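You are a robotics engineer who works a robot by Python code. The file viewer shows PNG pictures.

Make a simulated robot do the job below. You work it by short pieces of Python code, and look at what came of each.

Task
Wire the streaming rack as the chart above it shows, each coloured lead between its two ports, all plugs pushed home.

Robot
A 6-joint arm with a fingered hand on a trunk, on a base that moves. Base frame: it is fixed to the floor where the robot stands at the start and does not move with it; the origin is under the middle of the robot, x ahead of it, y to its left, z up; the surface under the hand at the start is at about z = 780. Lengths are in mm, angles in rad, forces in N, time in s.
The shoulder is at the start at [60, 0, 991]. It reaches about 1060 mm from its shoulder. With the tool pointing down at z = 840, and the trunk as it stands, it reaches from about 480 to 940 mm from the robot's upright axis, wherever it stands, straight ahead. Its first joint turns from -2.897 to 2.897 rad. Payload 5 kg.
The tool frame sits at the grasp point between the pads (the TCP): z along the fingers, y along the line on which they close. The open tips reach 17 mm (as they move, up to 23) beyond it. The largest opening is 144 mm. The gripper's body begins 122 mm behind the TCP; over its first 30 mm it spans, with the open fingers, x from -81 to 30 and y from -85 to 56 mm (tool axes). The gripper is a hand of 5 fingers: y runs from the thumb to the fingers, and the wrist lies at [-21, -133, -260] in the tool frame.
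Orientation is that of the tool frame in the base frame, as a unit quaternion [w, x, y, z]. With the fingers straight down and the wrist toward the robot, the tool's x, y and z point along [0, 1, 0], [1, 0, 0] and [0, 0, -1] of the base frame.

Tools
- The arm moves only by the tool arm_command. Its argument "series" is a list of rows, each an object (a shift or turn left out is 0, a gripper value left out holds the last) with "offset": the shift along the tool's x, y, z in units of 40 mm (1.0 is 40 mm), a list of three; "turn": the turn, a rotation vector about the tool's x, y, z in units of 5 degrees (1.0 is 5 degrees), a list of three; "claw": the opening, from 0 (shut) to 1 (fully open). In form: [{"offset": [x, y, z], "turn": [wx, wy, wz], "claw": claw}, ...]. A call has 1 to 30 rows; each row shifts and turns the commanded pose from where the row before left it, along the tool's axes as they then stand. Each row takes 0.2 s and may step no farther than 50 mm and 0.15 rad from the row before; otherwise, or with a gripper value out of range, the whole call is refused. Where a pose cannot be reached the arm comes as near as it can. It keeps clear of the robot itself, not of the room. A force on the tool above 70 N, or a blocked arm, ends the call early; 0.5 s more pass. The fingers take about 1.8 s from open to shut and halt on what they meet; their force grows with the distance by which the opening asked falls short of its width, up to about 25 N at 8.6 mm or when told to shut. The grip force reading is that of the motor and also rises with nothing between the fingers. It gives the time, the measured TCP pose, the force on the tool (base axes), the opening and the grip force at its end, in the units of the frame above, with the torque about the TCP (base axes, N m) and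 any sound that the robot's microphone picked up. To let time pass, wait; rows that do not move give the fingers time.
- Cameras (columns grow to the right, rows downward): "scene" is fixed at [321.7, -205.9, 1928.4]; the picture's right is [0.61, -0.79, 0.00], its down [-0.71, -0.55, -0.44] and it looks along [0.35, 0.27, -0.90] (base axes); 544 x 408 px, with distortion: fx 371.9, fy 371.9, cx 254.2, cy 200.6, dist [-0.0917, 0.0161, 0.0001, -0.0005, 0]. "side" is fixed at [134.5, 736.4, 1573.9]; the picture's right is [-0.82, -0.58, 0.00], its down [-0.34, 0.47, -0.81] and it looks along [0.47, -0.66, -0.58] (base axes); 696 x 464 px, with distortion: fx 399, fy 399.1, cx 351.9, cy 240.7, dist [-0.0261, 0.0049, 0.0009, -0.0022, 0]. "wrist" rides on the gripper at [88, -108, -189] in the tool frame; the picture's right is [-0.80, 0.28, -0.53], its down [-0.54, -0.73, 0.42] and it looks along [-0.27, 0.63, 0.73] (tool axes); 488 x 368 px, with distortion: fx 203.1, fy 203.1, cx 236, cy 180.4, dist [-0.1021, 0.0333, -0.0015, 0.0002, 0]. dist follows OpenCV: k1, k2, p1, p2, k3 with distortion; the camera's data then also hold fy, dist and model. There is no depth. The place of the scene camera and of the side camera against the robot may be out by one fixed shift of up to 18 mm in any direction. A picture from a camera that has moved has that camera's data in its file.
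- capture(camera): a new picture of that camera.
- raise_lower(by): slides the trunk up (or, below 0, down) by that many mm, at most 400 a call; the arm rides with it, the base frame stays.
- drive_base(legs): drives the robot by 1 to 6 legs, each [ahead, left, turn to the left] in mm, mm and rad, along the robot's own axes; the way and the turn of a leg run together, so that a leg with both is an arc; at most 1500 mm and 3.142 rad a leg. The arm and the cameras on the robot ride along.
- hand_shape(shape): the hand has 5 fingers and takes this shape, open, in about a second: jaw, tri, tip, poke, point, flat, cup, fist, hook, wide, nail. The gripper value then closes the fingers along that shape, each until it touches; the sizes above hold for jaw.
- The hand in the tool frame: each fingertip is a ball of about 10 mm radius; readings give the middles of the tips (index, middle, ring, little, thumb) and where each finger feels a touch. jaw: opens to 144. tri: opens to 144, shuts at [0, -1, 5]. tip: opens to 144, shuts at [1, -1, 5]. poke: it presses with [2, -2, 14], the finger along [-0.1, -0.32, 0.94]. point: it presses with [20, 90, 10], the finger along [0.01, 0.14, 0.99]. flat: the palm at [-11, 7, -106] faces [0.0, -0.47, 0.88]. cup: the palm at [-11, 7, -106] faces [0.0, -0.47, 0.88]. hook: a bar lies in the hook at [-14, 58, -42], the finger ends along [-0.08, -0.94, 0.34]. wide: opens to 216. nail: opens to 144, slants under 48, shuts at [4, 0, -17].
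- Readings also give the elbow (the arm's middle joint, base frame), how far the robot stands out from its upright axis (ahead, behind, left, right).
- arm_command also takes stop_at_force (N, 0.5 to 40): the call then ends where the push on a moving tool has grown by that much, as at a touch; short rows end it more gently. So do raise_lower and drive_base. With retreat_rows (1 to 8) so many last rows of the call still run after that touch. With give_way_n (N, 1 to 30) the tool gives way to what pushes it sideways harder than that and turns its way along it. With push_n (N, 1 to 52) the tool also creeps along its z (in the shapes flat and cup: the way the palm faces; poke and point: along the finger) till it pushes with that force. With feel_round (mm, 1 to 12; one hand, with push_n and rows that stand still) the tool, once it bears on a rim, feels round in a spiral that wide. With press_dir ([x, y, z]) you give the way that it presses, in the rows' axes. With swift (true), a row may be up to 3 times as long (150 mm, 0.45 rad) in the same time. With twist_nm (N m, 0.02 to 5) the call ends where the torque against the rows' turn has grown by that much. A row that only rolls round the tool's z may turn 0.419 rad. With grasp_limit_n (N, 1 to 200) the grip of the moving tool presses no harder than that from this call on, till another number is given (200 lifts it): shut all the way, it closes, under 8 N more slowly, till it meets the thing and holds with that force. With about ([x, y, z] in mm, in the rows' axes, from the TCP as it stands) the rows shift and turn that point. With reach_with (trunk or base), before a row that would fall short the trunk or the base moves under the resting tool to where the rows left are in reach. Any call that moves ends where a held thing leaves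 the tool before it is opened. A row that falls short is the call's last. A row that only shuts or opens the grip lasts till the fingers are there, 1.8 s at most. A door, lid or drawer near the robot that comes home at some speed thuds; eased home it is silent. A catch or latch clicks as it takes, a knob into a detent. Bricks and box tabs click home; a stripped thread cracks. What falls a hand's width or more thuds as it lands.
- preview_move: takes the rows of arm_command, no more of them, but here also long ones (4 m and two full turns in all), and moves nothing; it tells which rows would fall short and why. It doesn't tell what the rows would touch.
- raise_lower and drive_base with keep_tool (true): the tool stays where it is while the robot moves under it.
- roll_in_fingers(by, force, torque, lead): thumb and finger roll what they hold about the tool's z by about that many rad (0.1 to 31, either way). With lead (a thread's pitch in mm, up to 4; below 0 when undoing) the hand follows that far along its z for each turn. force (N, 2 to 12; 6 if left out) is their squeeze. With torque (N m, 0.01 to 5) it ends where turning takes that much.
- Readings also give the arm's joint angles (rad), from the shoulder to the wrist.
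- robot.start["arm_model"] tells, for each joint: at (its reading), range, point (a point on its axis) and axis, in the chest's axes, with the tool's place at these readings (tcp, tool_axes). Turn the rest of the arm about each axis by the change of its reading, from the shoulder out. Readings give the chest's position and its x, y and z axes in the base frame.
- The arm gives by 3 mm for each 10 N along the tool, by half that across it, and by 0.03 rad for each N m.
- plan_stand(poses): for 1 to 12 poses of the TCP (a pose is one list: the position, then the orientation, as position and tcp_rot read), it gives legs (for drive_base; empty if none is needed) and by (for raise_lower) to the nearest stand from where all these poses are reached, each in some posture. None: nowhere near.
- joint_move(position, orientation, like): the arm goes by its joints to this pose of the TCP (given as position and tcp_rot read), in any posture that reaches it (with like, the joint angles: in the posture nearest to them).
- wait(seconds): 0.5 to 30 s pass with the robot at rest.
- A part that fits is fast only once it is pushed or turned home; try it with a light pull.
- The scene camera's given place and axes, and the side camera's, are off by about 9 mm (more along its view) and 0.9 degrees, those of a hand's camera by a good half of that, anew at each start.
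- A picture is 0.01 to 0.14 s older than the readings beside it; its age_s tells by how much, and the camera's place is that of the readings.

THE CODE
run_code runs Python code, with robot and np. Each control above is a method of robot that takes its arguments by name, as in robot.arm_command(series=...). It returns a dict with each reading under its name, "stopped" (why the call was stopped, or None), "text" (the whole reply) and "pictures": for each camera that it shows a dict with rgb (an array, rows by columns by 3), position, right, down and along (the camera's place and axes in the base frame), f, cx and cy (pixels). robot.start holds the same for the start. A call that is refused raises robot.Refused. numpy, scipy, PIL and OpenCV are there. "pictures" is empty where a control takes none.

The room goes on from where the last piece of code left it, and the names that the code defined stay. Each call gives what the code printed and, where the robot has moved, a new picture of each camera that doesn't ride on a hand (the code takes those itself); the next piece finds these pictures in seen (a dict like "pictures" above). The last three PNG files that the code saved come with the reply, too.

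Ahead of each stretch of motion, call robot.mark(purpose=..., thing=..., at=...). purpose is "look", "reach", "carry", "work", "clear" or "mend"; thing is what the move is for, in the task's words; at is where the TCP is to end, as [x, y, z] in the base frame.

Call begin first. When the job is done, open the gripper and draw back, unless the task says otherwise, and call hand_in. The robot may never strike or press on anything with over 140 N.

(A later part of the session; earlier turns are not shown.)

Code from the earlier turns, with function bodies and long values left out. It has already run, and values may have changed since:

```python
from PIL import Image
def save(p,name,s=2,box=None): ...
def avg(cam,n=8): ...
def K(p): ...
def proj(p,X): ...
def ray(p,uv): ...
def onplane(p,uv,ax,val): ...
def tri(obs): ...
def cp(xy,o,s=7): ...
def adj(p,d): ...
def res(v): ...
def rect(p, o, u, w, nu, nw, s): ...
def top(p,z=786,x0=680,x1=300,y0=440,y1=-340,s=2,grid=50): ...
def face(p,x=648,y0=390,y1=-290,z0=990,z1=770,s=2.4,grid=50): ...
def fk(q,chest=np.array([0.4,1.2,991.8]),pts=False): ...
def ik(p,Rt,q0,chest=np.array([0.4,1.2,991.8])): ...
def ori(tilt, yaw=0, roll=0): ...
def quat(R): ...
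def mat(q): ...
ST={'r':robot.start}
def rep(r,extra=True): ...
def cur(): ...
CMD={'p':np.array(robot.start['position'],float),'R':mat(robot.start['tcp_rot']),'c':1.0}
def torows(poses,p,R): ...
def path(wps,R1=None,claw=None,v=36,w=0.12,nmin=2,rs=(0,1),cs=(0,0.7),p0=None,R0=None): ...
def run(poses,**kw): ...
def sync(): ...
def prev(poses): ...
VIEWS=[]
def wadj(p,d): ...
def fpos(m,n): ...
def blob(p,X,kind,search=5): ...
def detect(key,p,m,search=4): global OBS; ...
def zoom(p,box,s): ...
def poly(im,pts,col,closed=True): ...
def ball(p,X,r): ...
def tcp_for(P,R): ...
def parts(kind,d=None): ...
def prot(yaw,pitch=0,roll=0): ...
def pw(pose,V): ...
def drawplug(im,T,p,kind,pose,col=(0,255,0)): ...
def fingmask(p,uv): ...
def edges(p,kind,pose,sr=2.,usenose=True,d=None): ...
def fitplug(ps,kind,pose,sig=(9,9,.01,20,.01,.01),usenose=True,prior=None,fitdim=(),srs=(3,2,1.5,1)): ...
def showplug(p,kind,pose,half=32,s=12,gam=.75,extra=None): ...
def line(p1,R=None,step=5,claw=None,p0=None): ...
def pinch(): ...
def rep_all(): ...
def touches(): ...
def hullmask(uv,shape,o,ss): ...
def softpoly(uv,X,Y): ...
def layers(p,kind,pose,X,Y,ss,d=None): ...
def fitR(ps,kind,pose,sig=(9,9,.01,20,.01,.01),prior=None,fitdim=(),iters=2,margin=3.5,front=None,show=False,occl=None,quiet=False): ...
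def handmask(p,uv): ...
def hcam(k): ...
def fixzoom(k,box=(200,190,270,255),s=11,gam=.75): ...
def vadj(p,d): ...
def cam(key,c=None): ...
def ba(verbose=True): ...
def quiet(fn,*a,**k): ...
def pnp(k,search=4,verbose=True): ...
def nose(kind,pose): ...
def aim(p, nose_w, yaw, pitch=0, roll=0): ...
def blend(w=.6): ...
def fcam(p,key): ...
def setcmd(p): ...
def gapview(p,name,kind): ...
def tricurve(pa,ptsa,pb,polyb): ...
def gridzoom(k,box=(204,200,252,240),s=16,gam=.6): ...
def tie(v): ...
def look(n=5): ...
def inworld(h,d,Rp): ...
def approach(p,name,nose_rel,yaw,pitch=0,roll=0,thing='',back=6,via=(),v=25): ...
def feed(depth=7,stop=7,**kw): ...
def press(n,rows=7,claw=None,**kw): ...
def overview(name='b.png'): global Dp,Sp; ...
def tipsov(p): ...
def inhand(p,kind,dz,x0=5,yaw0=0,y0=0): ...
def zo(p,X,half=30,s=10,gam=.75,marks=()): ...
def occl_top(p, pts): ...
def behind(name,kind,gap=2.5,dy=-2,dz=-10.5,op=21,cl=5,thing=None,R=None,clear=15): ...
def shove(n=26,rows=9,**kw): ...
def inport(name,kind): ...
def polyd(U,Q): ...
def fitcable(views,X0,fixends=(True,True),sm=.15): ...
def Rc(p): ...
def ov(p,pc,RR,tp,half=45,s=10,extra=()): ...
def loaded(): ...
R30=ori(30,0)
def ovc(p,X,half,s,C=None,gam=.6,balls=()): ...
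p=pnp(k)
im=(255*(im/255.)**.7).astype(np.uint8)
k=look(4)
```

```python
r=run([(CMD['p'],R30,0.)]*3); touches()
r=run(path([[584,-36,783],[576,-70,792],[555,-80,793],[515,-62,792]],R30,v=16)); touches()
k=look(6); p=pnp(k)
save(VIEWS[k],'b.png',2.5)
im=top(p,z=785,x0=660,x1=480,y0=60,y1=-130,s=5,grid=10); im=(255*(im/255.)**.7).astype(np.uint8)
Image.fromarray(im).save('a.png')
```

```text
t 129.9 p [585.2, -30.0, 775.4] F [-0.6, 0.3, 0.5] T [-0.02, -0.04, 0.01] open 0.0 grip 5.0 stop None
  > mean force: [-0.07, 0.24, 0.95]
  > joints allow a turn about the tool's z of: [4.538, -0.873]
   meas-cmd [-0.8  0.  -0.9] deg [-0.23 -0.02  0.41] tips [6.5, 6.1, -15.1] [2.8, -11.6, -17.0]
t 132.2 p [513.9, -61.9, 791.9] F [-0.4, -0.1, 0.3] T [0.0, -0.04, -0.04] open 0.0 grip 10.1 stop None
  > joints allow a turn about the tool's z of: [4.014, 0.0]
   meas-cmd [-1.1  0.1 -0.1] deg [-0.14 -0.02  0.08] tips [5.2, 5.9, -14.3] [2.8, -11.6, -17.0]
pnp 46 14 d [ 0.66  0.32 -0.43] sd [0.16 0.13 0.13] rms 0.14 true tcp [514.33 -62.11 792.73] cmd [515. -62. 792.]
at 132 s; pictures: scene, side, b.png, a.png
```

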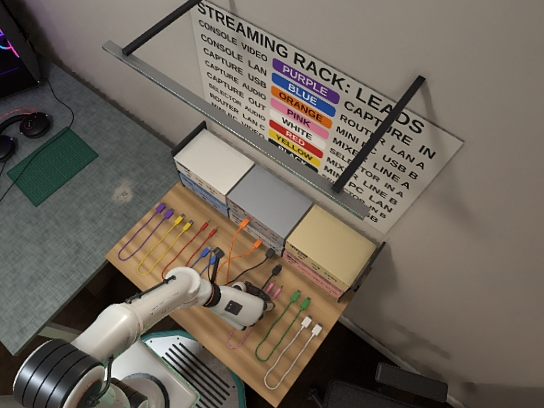

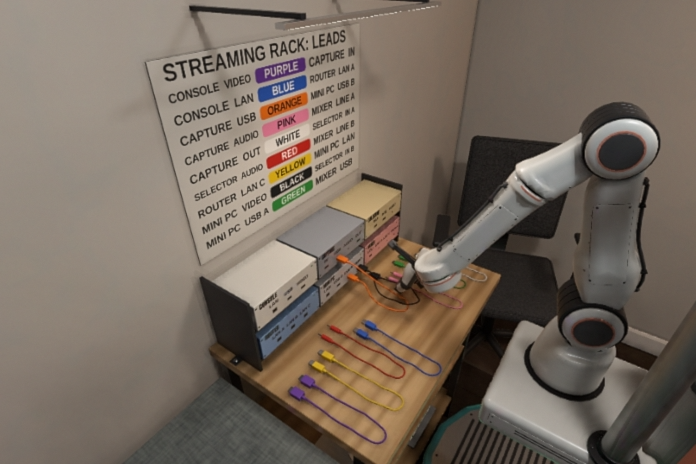

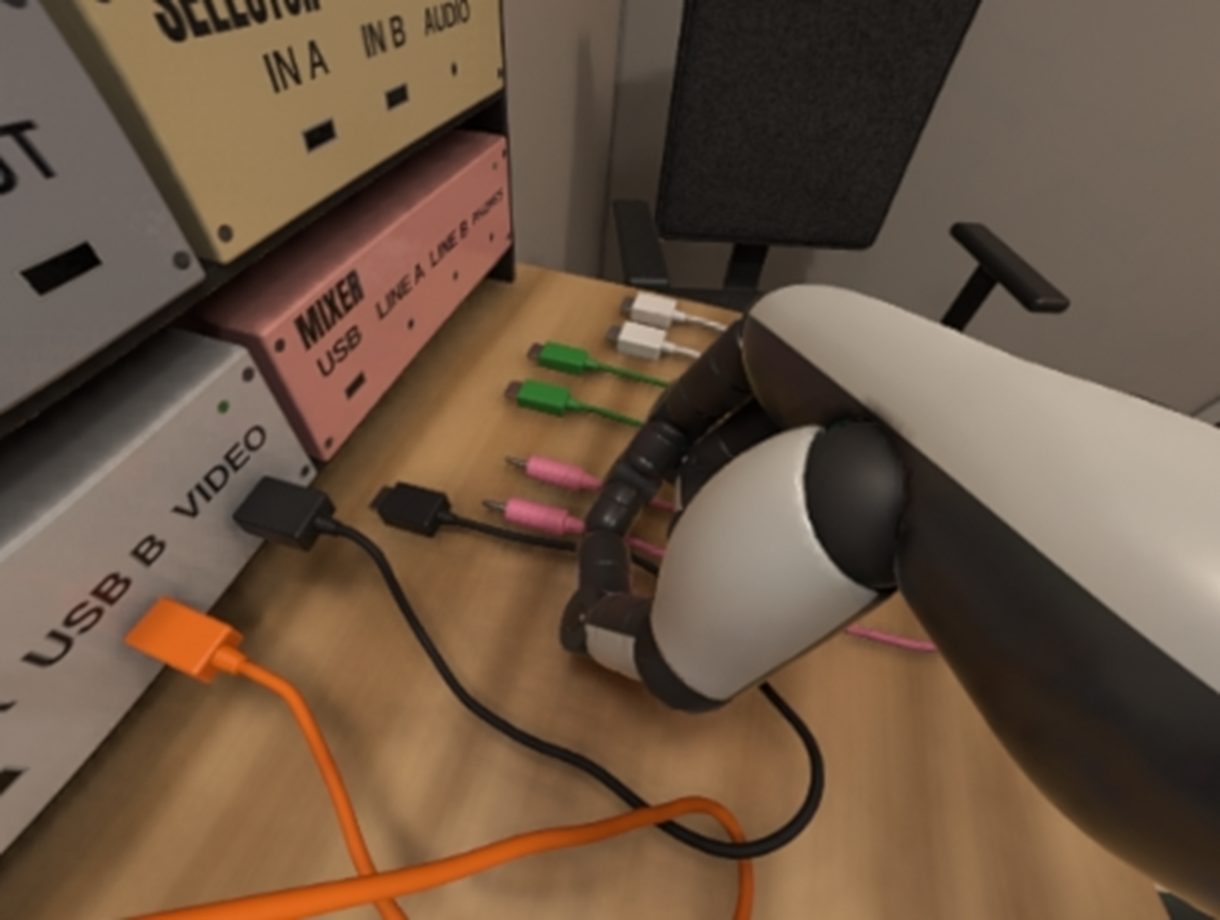

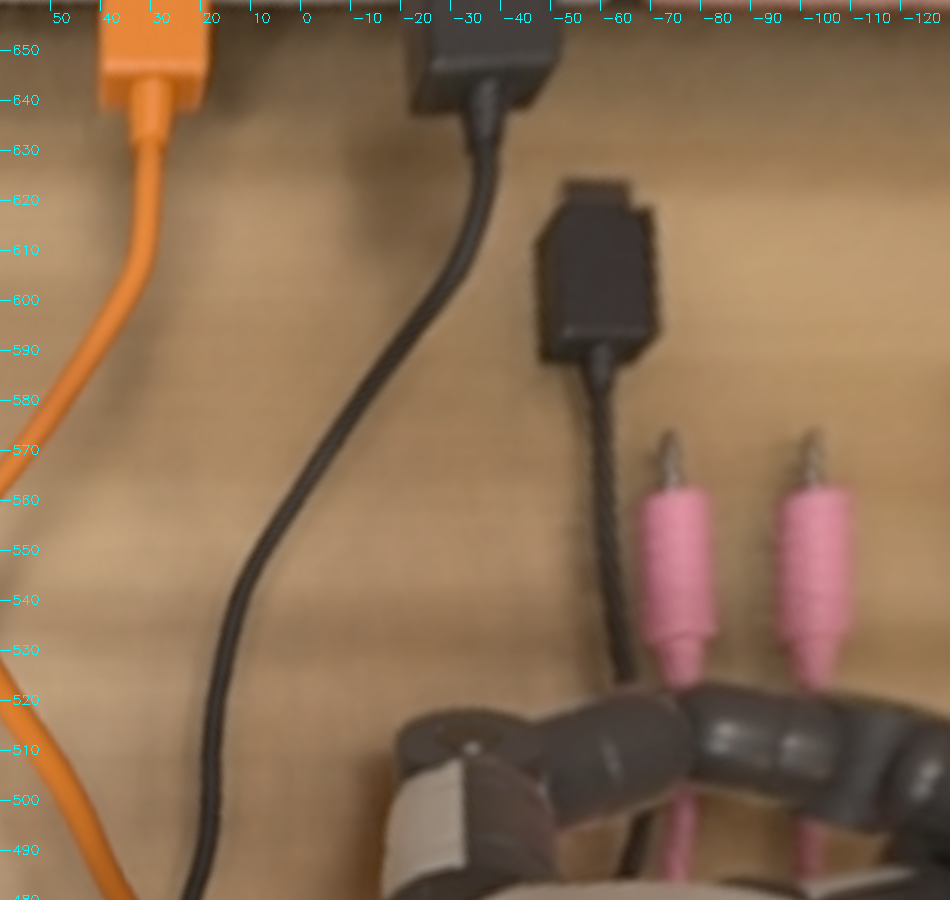

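```python
bk=fitR([p],'hdmi',[603,-59,785.6,2,0,0])
setcmd(p); R24=ori(24,0)
robot.mark(purpose='reach',thing='black lead, second plug',at=[float(bk[0]),float(bk[1]),777.])
r=run(path([[550,-62,793],[582,bk[1]-1,792],[bk[0]-3,bk[1]-1.5,787]],R24,claw=25/140,v=18,cs=(0.2,.8)),grasp_limit_n=12); touches()
k=look(6); p=pnp(k)
bk=fitR([p],'hdmi',bk)
Image.fromarray(showplug(p,'hdmi',bk,half=36,s=11,extra=tipsov(p))).save('a.png'); save(VIEWS[k],'b.png',2)
```

```text
hdmi pose [601.15 -58.52 785.6    1.31  -0.     0.  ] sd [0.05 0.03 0.01 0.18 0.01 0.01] rms 1.26 {}
t 133.9 p [598.6, -60.0, 784.7] F [-2.3, -0.3, -0.3] T [-0.07, -0.1, 0.17] open 25.8 grip 0.1 stop None
  > joints allow a turn about the tool's z of: [2.443, -1.047]
   meas-cmd [ 0.45  0.02 -2.3 ] deg [0.02 0.1  0.47] tips [2.4, 23.1, -16.5] [2.1, -25.4, -17.3]
pnp: too few 2
hdmi pose [607.33 -66.26 785.6   37.2   -0.     0.  ] sd [0.07 0.08 0.01 0.29 0.01 0.01] rms 1.33 {}
at 134 s; pictures: scene, side, a.png, b.png
```

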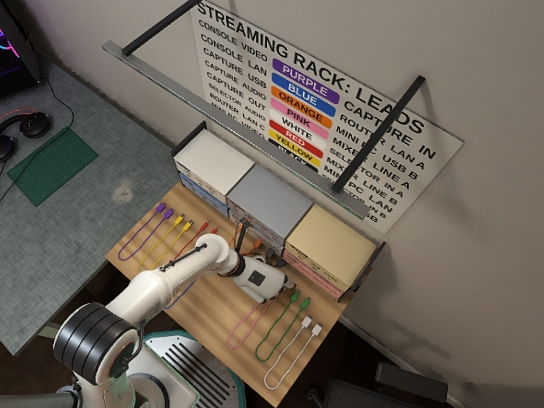

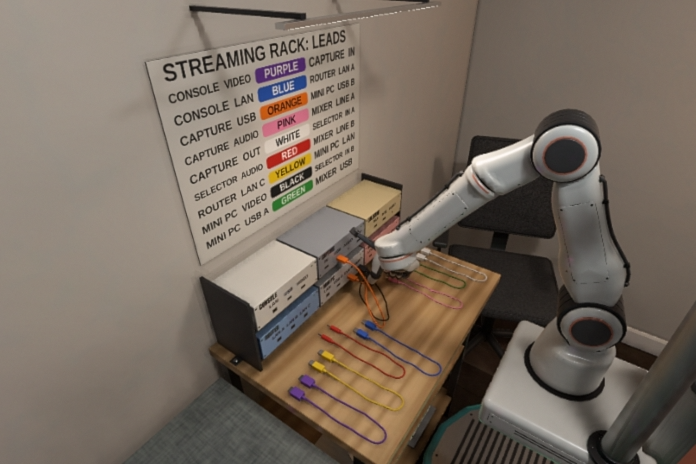

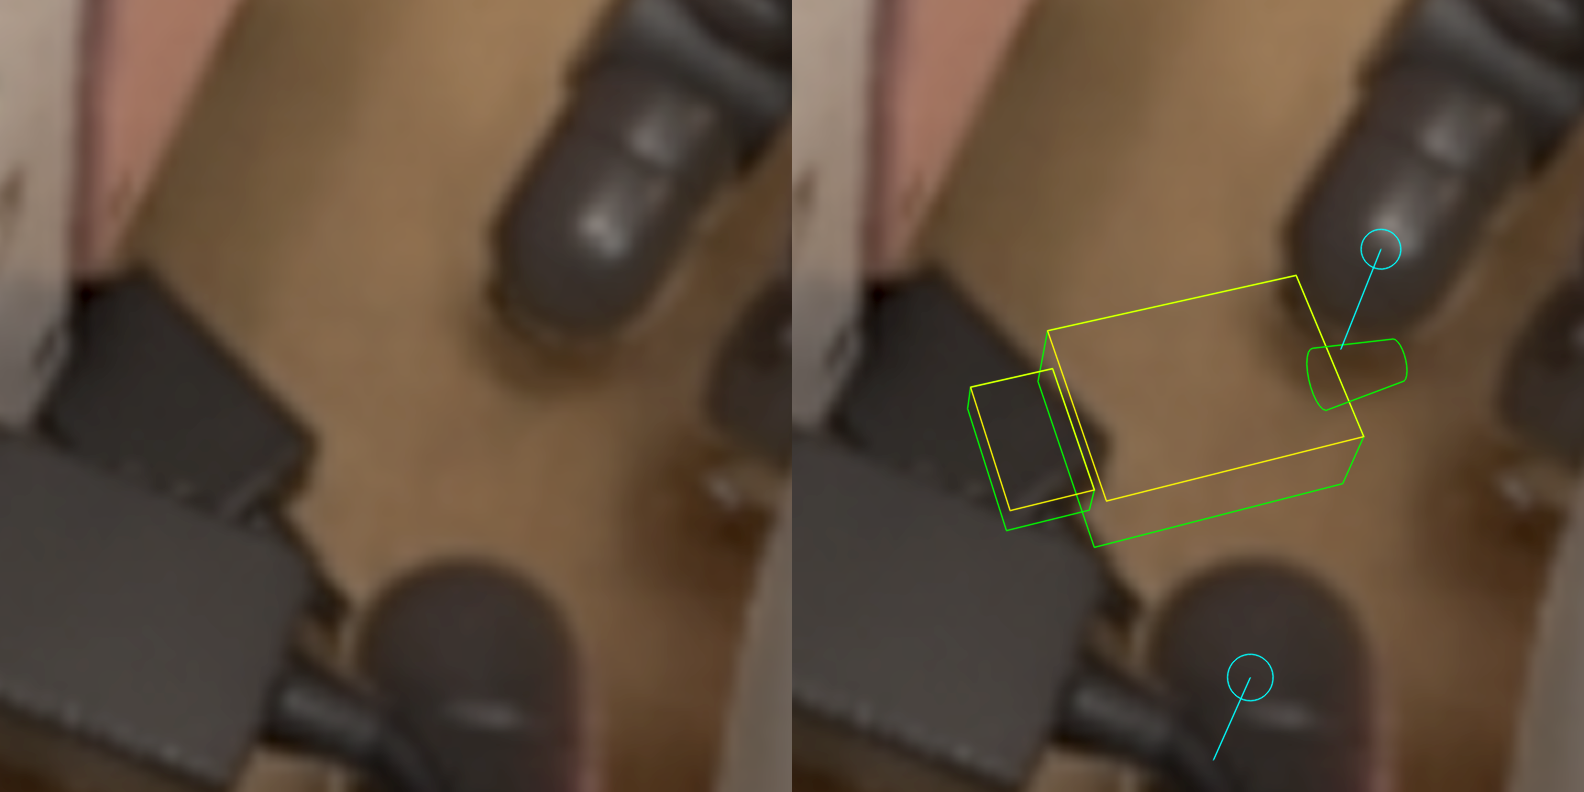

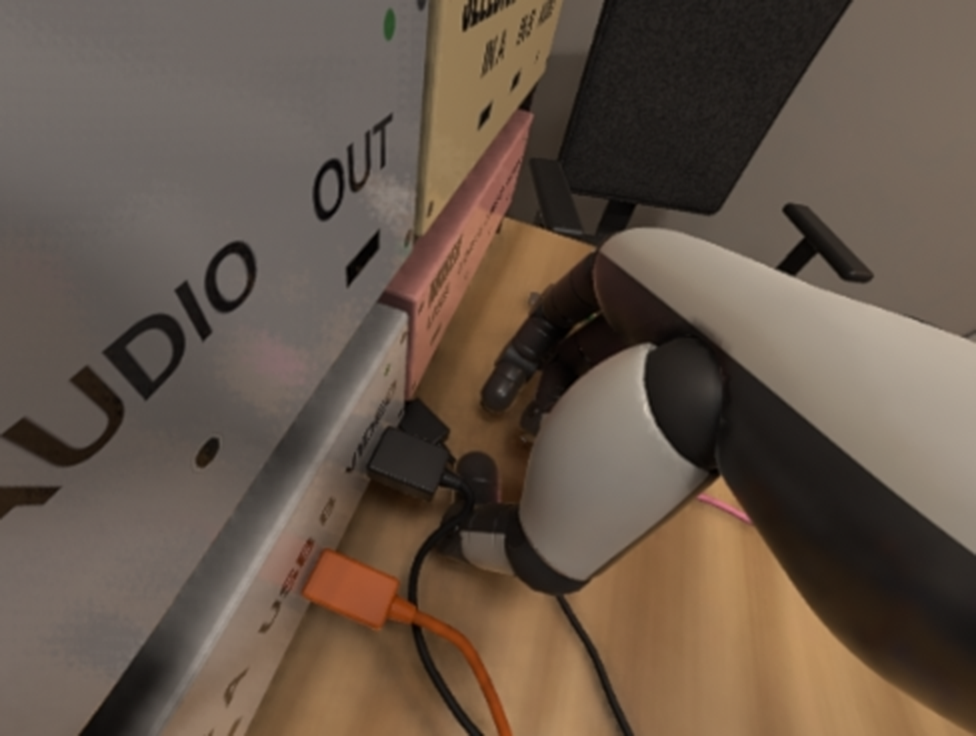

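```python
im=top(p,z=784,x0=660,x1=480,y0=70,y1=-130,s=5,grid=10); im=(255*(im/255.)**.6).astype(np.uint8)
Image.fromarray(im).save('a.png')
Dp=fcam(avg('side',8),'D'); Sp=fcam(avg('scene',8),'S')
Image.fromarray(np.hstack([ovc(Dp,[560,0,820],50,8),ovc(Sp,[560,-40,820],50,8)])).save('b.png')
w=cam(44)
for px in [(655,535),(668,520),(680,470)]:
    u=np.array(px)/2.5; d=w['R'].T@np.array(ray(w,[u])).ravel()[-3:]; o=w['R'].T@(np.array(w['position'])-w['tcp'])
    print(px,[ (o+d*(x-o[0])/d[0]).round(0) for x in(-5,-10,-15)])
```

```text
(655, 535) [array([ -5.,  -3., -39.]), array([-10.,   3., -31.]), array([-15.,   8., -23.])]
(668, 520) [array([ -5.,   1., -46.]), array([-10.,   8., -38.]), array([-15.,  14., -30.])]
(680, 470) [array([ -5.,  27., -46.]), array([-10.,  34., -38.]), array([-15.,  42., -30.])]
at 134 s; pictures: a.png, b.png
```

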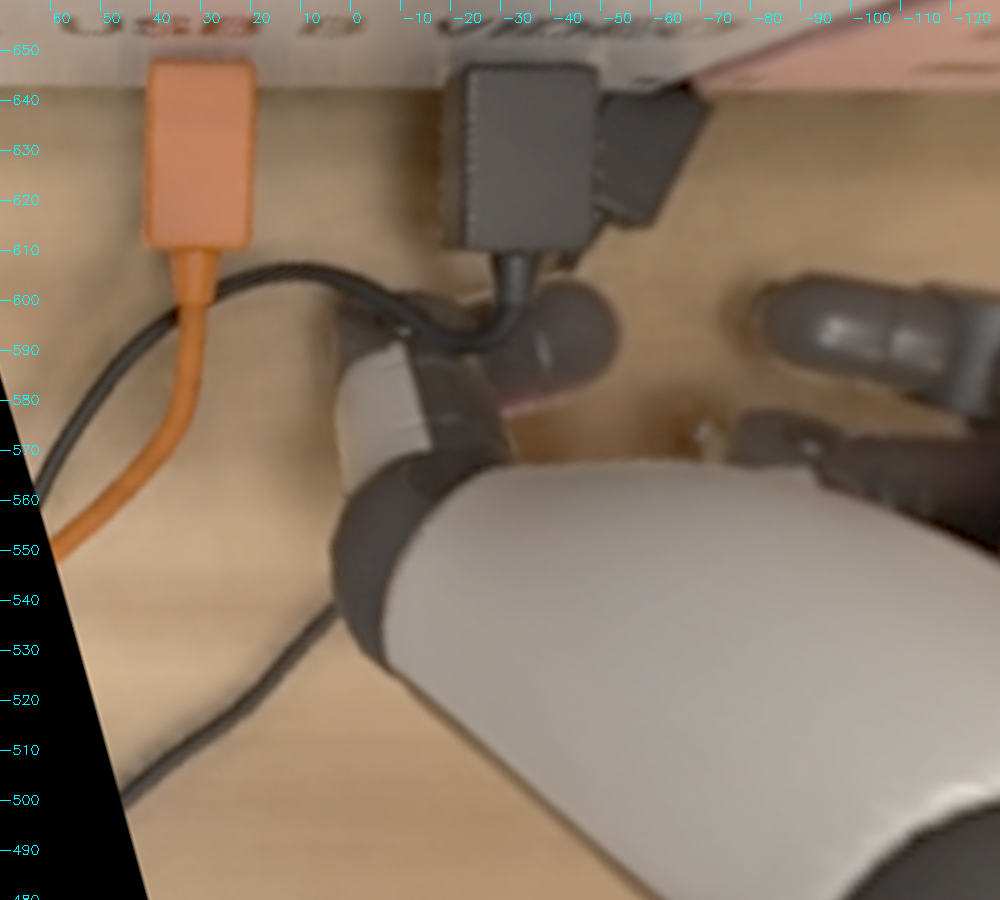

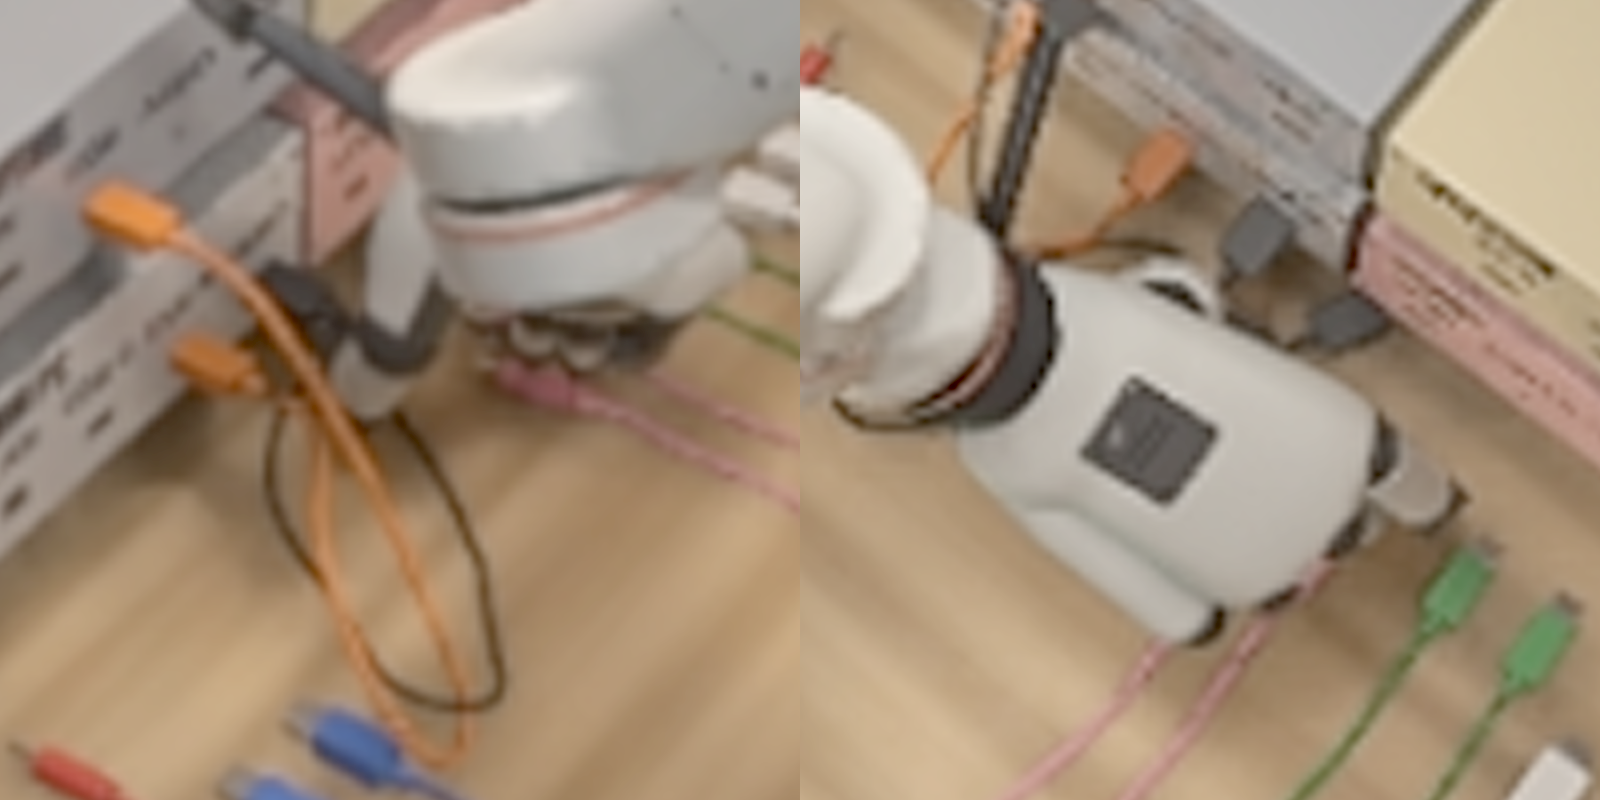

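```python
sync(); R26=ori(26,0)
robot.mark(purpose='mend',thing='black lead, drawing its second plug to a free place',at=[592.,-85.,777.5])
r=run(path([[596,-48,785],[595,-47,778],[594,-60,777.5],[592,-86,777.5]],R26,v=8),stop_at_force=8); touches()
k=look(6); p=pnp(k)
save(VIEWS[k],'b.png',2.5)
im=top(p,z=785,x0=660,x1=480,y0=50,y1=-140,s=5,grid=10); im=(255*(im/255.)**.6).astype(np.uint8)
Image.fromarray(im).save('a.png')
```

```text
t 136.7 p [591.5, -85.5, 778.2] F [0.0, 0.1, 0.6] T [-0.02, 0.03, 0.02] open 26.2 grip 0.0 stop None
  > joints allow a turn about the tool's z of: [2.793, -0.873]
   meas-cmd [-0.5  0.5  0.7] deg [ 0.3   0.12 -0.28] tips [2.4, 23.1, -16.5] [3.1, -23.7, -17.5]
pnp 48 10 d [-0.04 -0.33  0.09] sd [0.13 0.17 0.1 ] rms 0.24 true tcp [591.07 -86.51 779.03] cmd [592.  -86.  777.5]
at 137 s; pictures: scene, side, b.png, a.png
```

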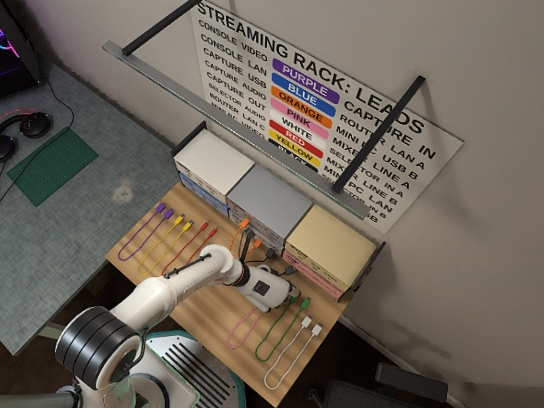

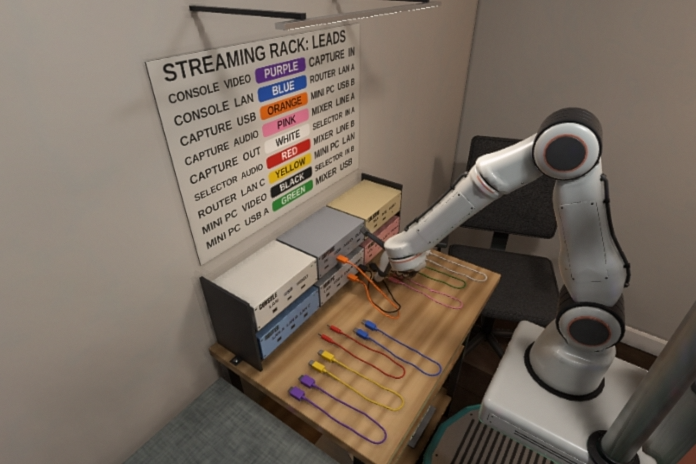

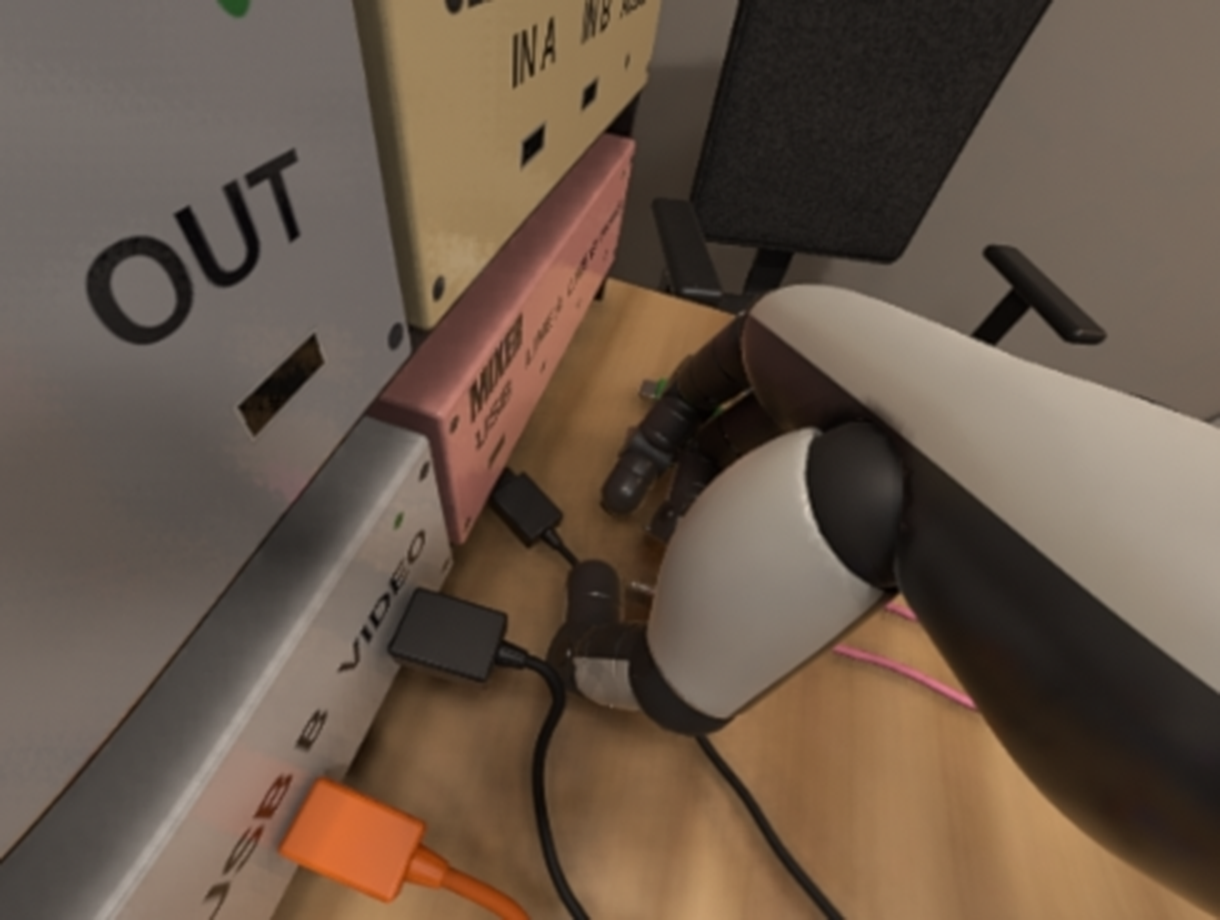

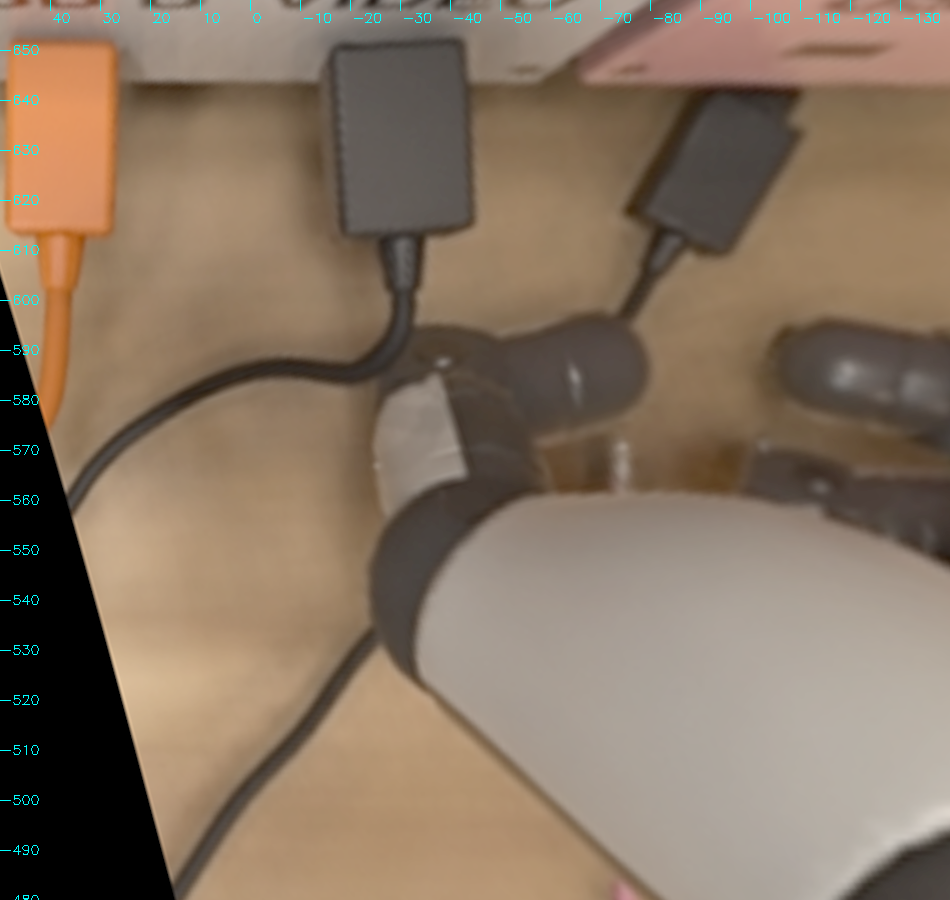

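```python
setcmd(p)
robot.mark(purpose='mend',thing='black lead, lining up its second plug',at=[597.,-108.,777.5])
r=run(path([[596,-93,777.5],[597,-109,777.3]],R30,v=7),stop_at_force=8); touches()
k=look(6); p=pnp(k)
im=top(p,z=785,x0=660,x1=520,y0=0,y1=-180,s=6,grid=10); im=(255*(im/255.)**.6).astype(np.uint8)
Image.fromarray(im).save('a.png')
```

```text
t 138.2 p [599.2, -106.6, 778.5] F [1.0, 2.4, 4.5] T [0.01, 0.02, -0.03] open 26.7 grip 0.0 stop None
  > joints allow a turn about the tool's z of: [4.712, -0.349]
   meas-cmd [2.2 2.4 1.2] deg [-0.   -0.02  0.  ] tips [2.4, 23.1, -16.5] [3.0, -24.7, -18.6]
pnp 49 11 d [-0.17 -0.32  0.16] sd [0.12 0.14 0.08] rms 0.23 true tcp [ 597.26 -107.58  778.  ] cmd [ 597.  -109.   777.3]
at 138 s; pictures: scene, side, a.png
```

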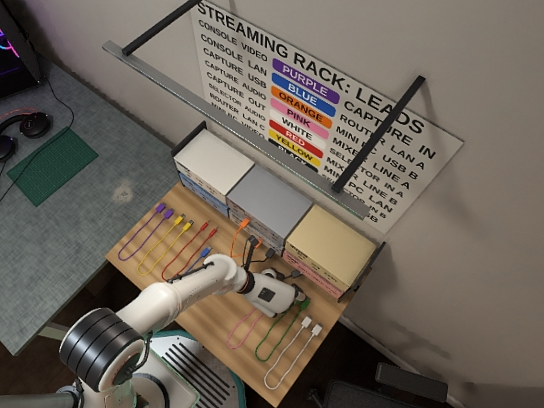

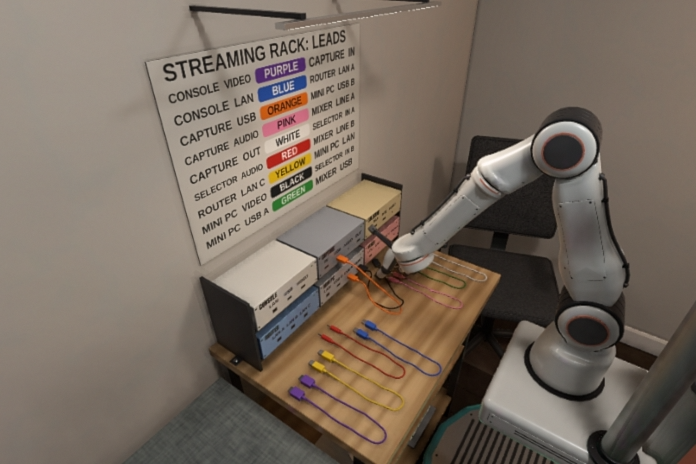

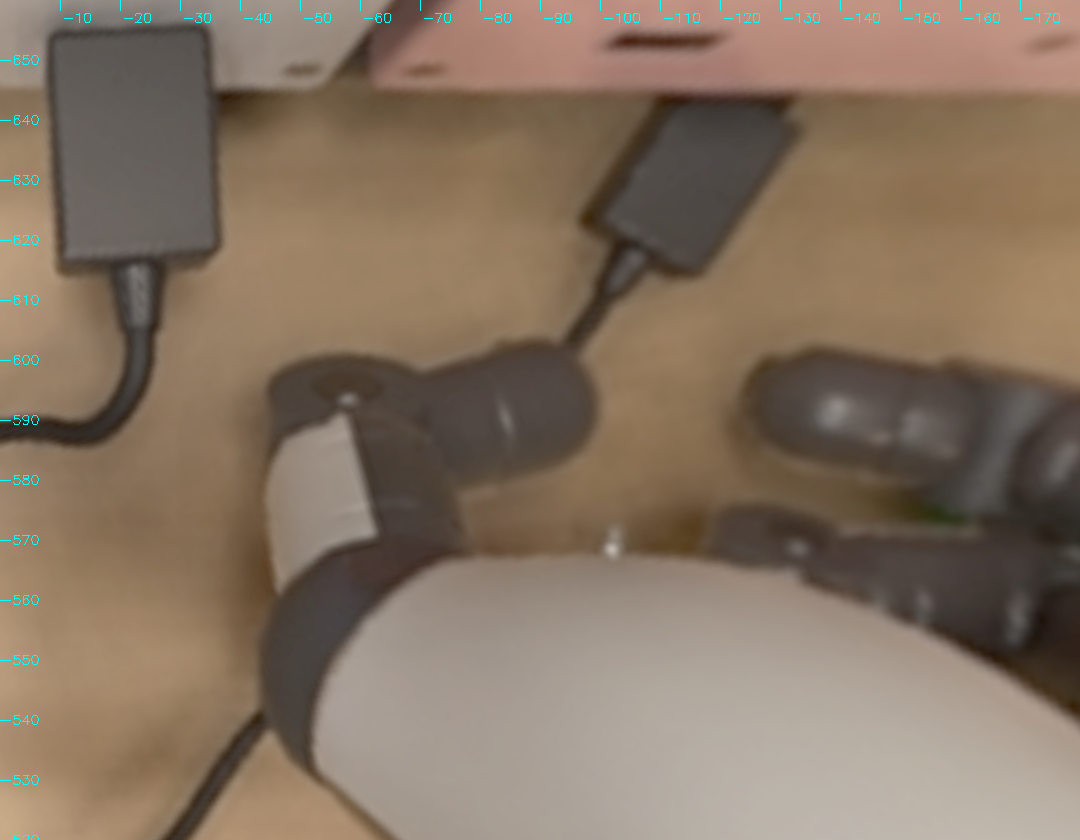

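```python
bk=fitR([p],'hdmi',[627,-111,785.6,-35,0,0])
setcmd(p)
robot.mark(purpose='reach',thing='black lead, second plug',at=[625.,-111.,781.])
r=run(path([[602,-108,781],[611,-107,781]],R30,v=7,claw=40/140),stop_at_force=8); touches()
k=look(6); p=pnp(k)
bk=fitR([p],'hdmi',bk)
im=top(p,z=785,x0=660,x1=560,y0=-30,y1=-180,s=6,grid=10); im=(255*(im/255.)**.6).astype(np.uint8)
Image.fromarray(im).save('a.png'); Image.fromarray(showplug(p,'hdmi',bk,half=36,s=11,extra=tipsov(p))).save('b.png')
```

```text
hdmi pose [ 629.42 -113.3   785.6   -33.33    0.      0.  ] sd [0.05 0.04 0.01 0.16 0.01 0.01] rms 1.83 {}
t 139.4 p [611.9, -107.4, 780.2] F [0.2, 0.1, -0.4] T [0.01, -0.01, 0.01] open 40.0 grip 0.0 stop None
  > joints allow a turn about the tool's z of: [3.491, -0.349]
   meas-cmd [ 0.9 -0.4 -0.8] deg [-0.05 -0.6  -0.25] tips [1.7, 30.3, -15.9] [1.8, -32.1, -18.4]
pnp 50 11 d [-0.01  0.5   0.31] sd [0.13 0.14 0.09] rms 0.33 true tcp [ 611.24 -108.41  779.98] cmd [ 611. -107.  781.]
hdmi pose [ 626.82 -106.05  785.6    -7.16    0.02    0.  ] sd [0.04 0.05 0.01 0.26 0.02 0.01] rms 2.62 {}
at 139 s; pictures: scene, side, a.png, b.png
```

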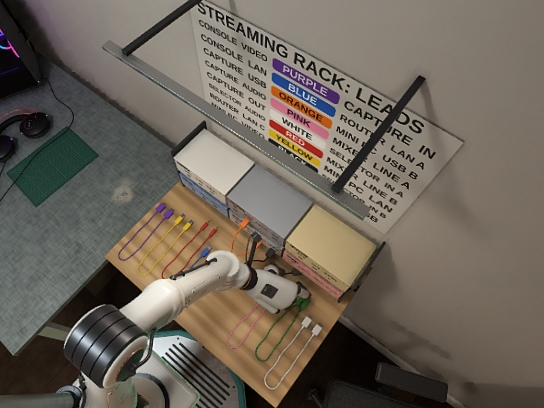

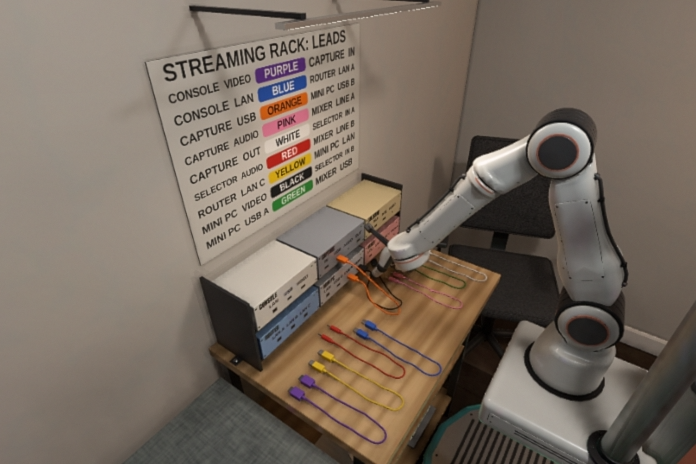

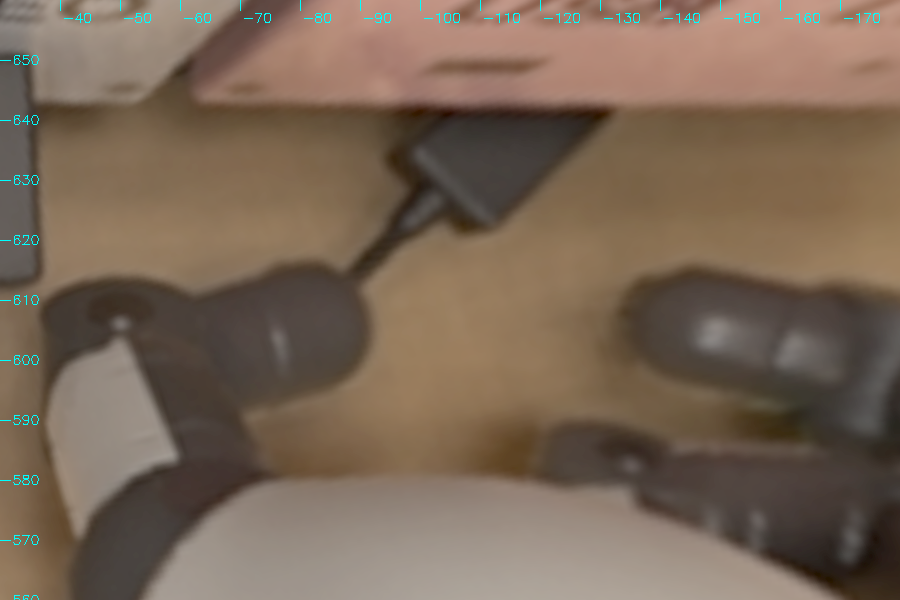

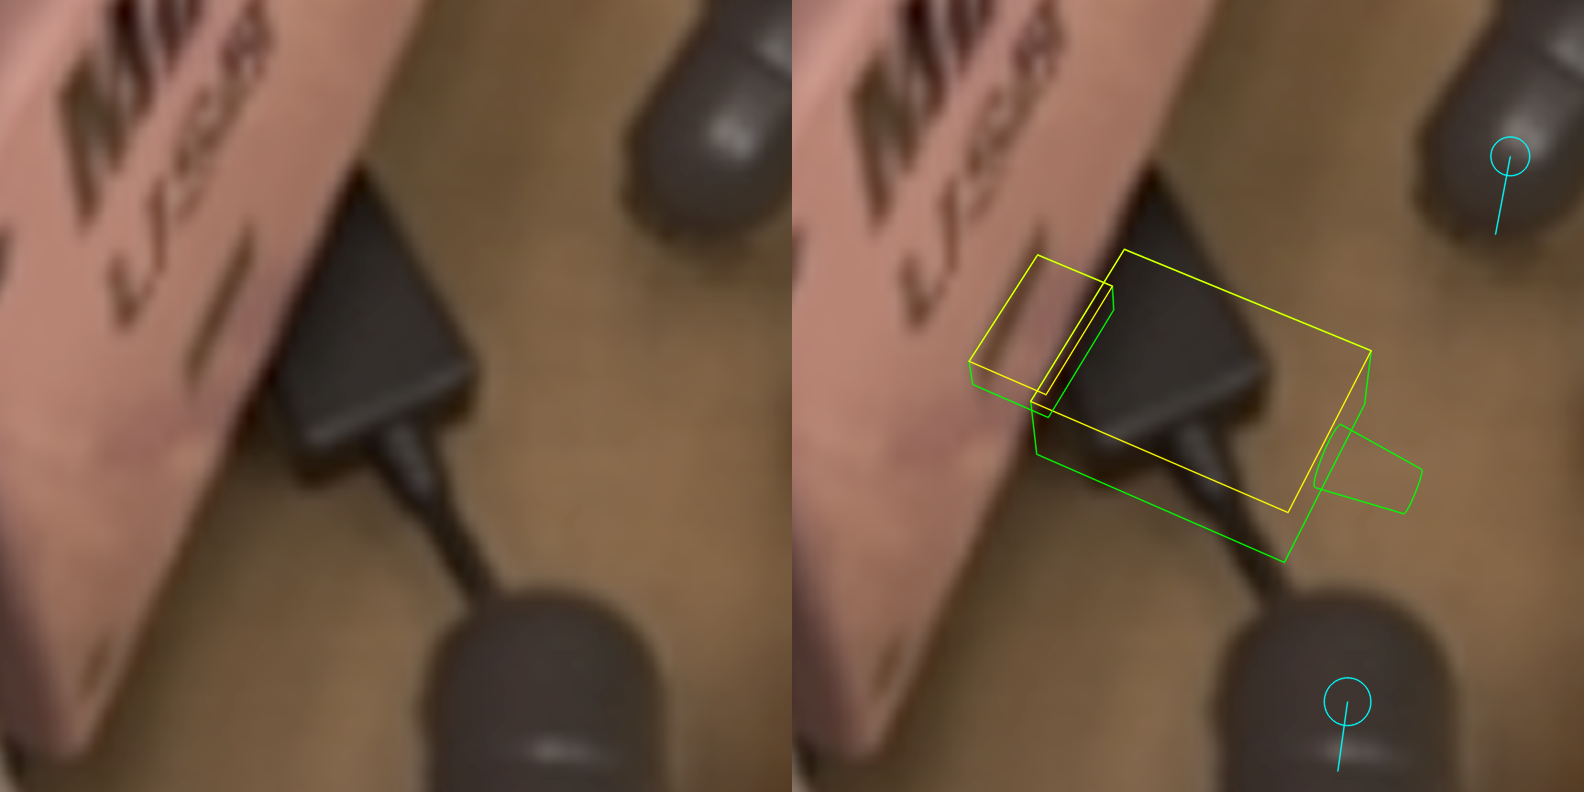

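```python
setcmd(p)
robot.mark(purpose='mend',thing='black lead, drawing its second plug clear of the rack',at=[580.,-108.,783.])
P1=np.array([610,-103,776.5]); P2=np.array([611,-97,776.5])
r=run([(np.array([610,-104,779.]),R30,None),(P1,R30,34/140),(P1+[0,3,0],R30,22/140),(P2,R30,10/140),(P2,R30,0.),(P2,R30,0.),(P2,R30,0.)],grasp_limit_n=14); touches()
k=look(6); p=pnp(k)
im=top(p,z=785,x0=660,x1=560,y0=-30,y1=-180,s=6,grid=10); im=(255*(im/255.)**.6).astype(np.uint8)
Image.fromarray(im).save('a.png')
q=np.array(ST['r']['joint angles'])
for t,yw in [(30,-10),(30,-20),(30,-30),(25,-20),(25,-30),(20,-30),(30,10),(30,20)]:
    s_=ik(np.array([590,-115,780.]),ori(t,yw),q); print(t,yw,s_[0],round(s_[1],1),'cam x',(ori(t,yw)@[87,-107,-188])[0].round())
```

```text
t 142.3 p [611.8, -96.4, 776.6] F [0.7, 0.4, 0.7] T [0.0, -0.03, 0.03] open 0.2 grip 13.6 stop None
  > mean force: [-0.08, 1.59, 3.59]
  > joints allow a turn about the tool's z of: [3.316, -0.349]
   meas-cmd [0.8 0.6 0.1] deg [ 0.06  0.34 -0.22] tips [8.9, 2.7, -16.0] [4.0, -10.6, -18.9]
pnp 51 8 d [-1.   -0.78  0.07] sd [0.17 0.23 0.11] rms 0.27 true tcp [610.56 -97.38 776.89] cmd [611.  -97.  776.5]
30 -10 [-0.1   0.32  0.    2.23 -1.54  0.93  2.83] 0.0 cam x 0.0
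30 -20 [-0.14  0.39  0.    2.13 -1.41  1.08  2.8 ] 0.0 cam x 19.0
30 -30 [-0.16  0.45  0.    2.02 -1.32  1.23  2.78] 0.0 cam x 37.0
25 -20 [-0.12  0.39  0.    2.08 -1.32  1.11  2.63] 0.0 cam x 36.0
25 -30 [-0.13  0.46  0.    1.97 -1.24  1.26  2.62] 0.0 cam x 53.0
20 -30 [-0.11  0.47  0.    1.92 -1.18  1.3   2.47] 0.0 cam x 69.0
30 10 [ 0.03  0.23  0.    2.38 -1.9   0.63  2.98] 0.0 cam x -37.0
30 20 [ 0.11  0.2   0.    2.4  -2.07  0.48  3.  ] 6.3 cam x -54.0
at 142 s; pictures: scene, side, a.png
```

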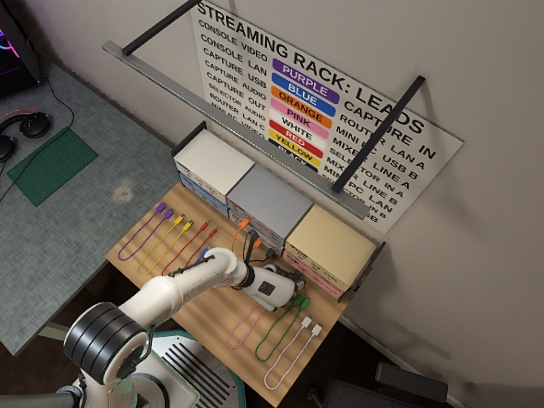

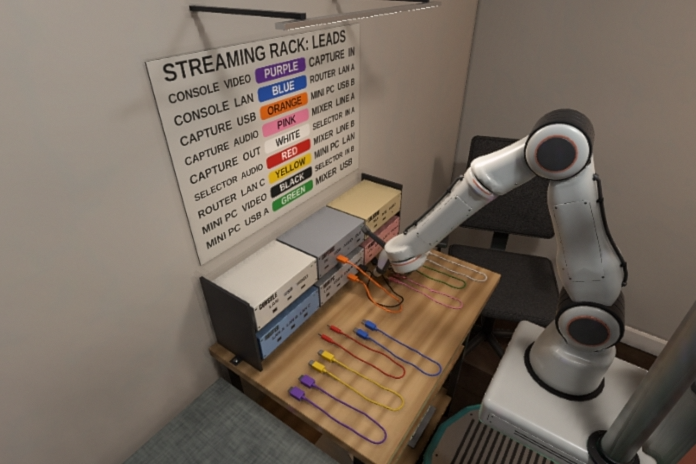

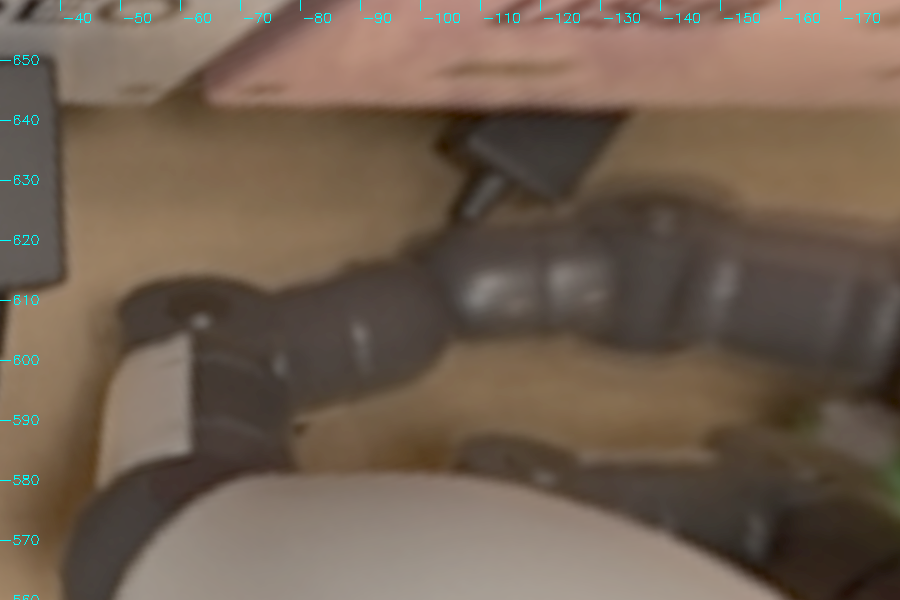

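```python
setcmd(p)
r=run(path([[600,-102,782],[576,-108,785]],R30,v=12)); touches()
k=look(6); p=pnp(k)
im=top(p,z=786,x0=660,x1=540,y0=-30,y1=-190,s=6,grid=10); im=(255*(im/255.)**.6).astype(np.uint8)
Image.fromarray(im).save('a.png'); save(VIEWS[k],'b.png',2.5)
```

```text
t 143.8 p [576.4, -105.6, 784.6] F [-0.3, 0.4, 0.3] T [0.02, 0.02, 0.0] open 0.2 grip 14.4 stop None
  > joints allow a turn about the tool's z of: [4.538, -0.349]
   meas-cmd [ 0.4  2.4 -0.4] deg [ 0.28 -0.13 -0.16] tips [7.0, 5.9, -16.2] [3.3, -10.0, -17.7]
pnp 52 15 d [-1.38 -0.17  0.08] sd [0.11 0.08 0.09] rms 0.29 true tcp [ 576.   -107.56  785.42] cmd [ 576. -108.  785.]
at 144 s; pictures: scene, side, a.png, b.png
```

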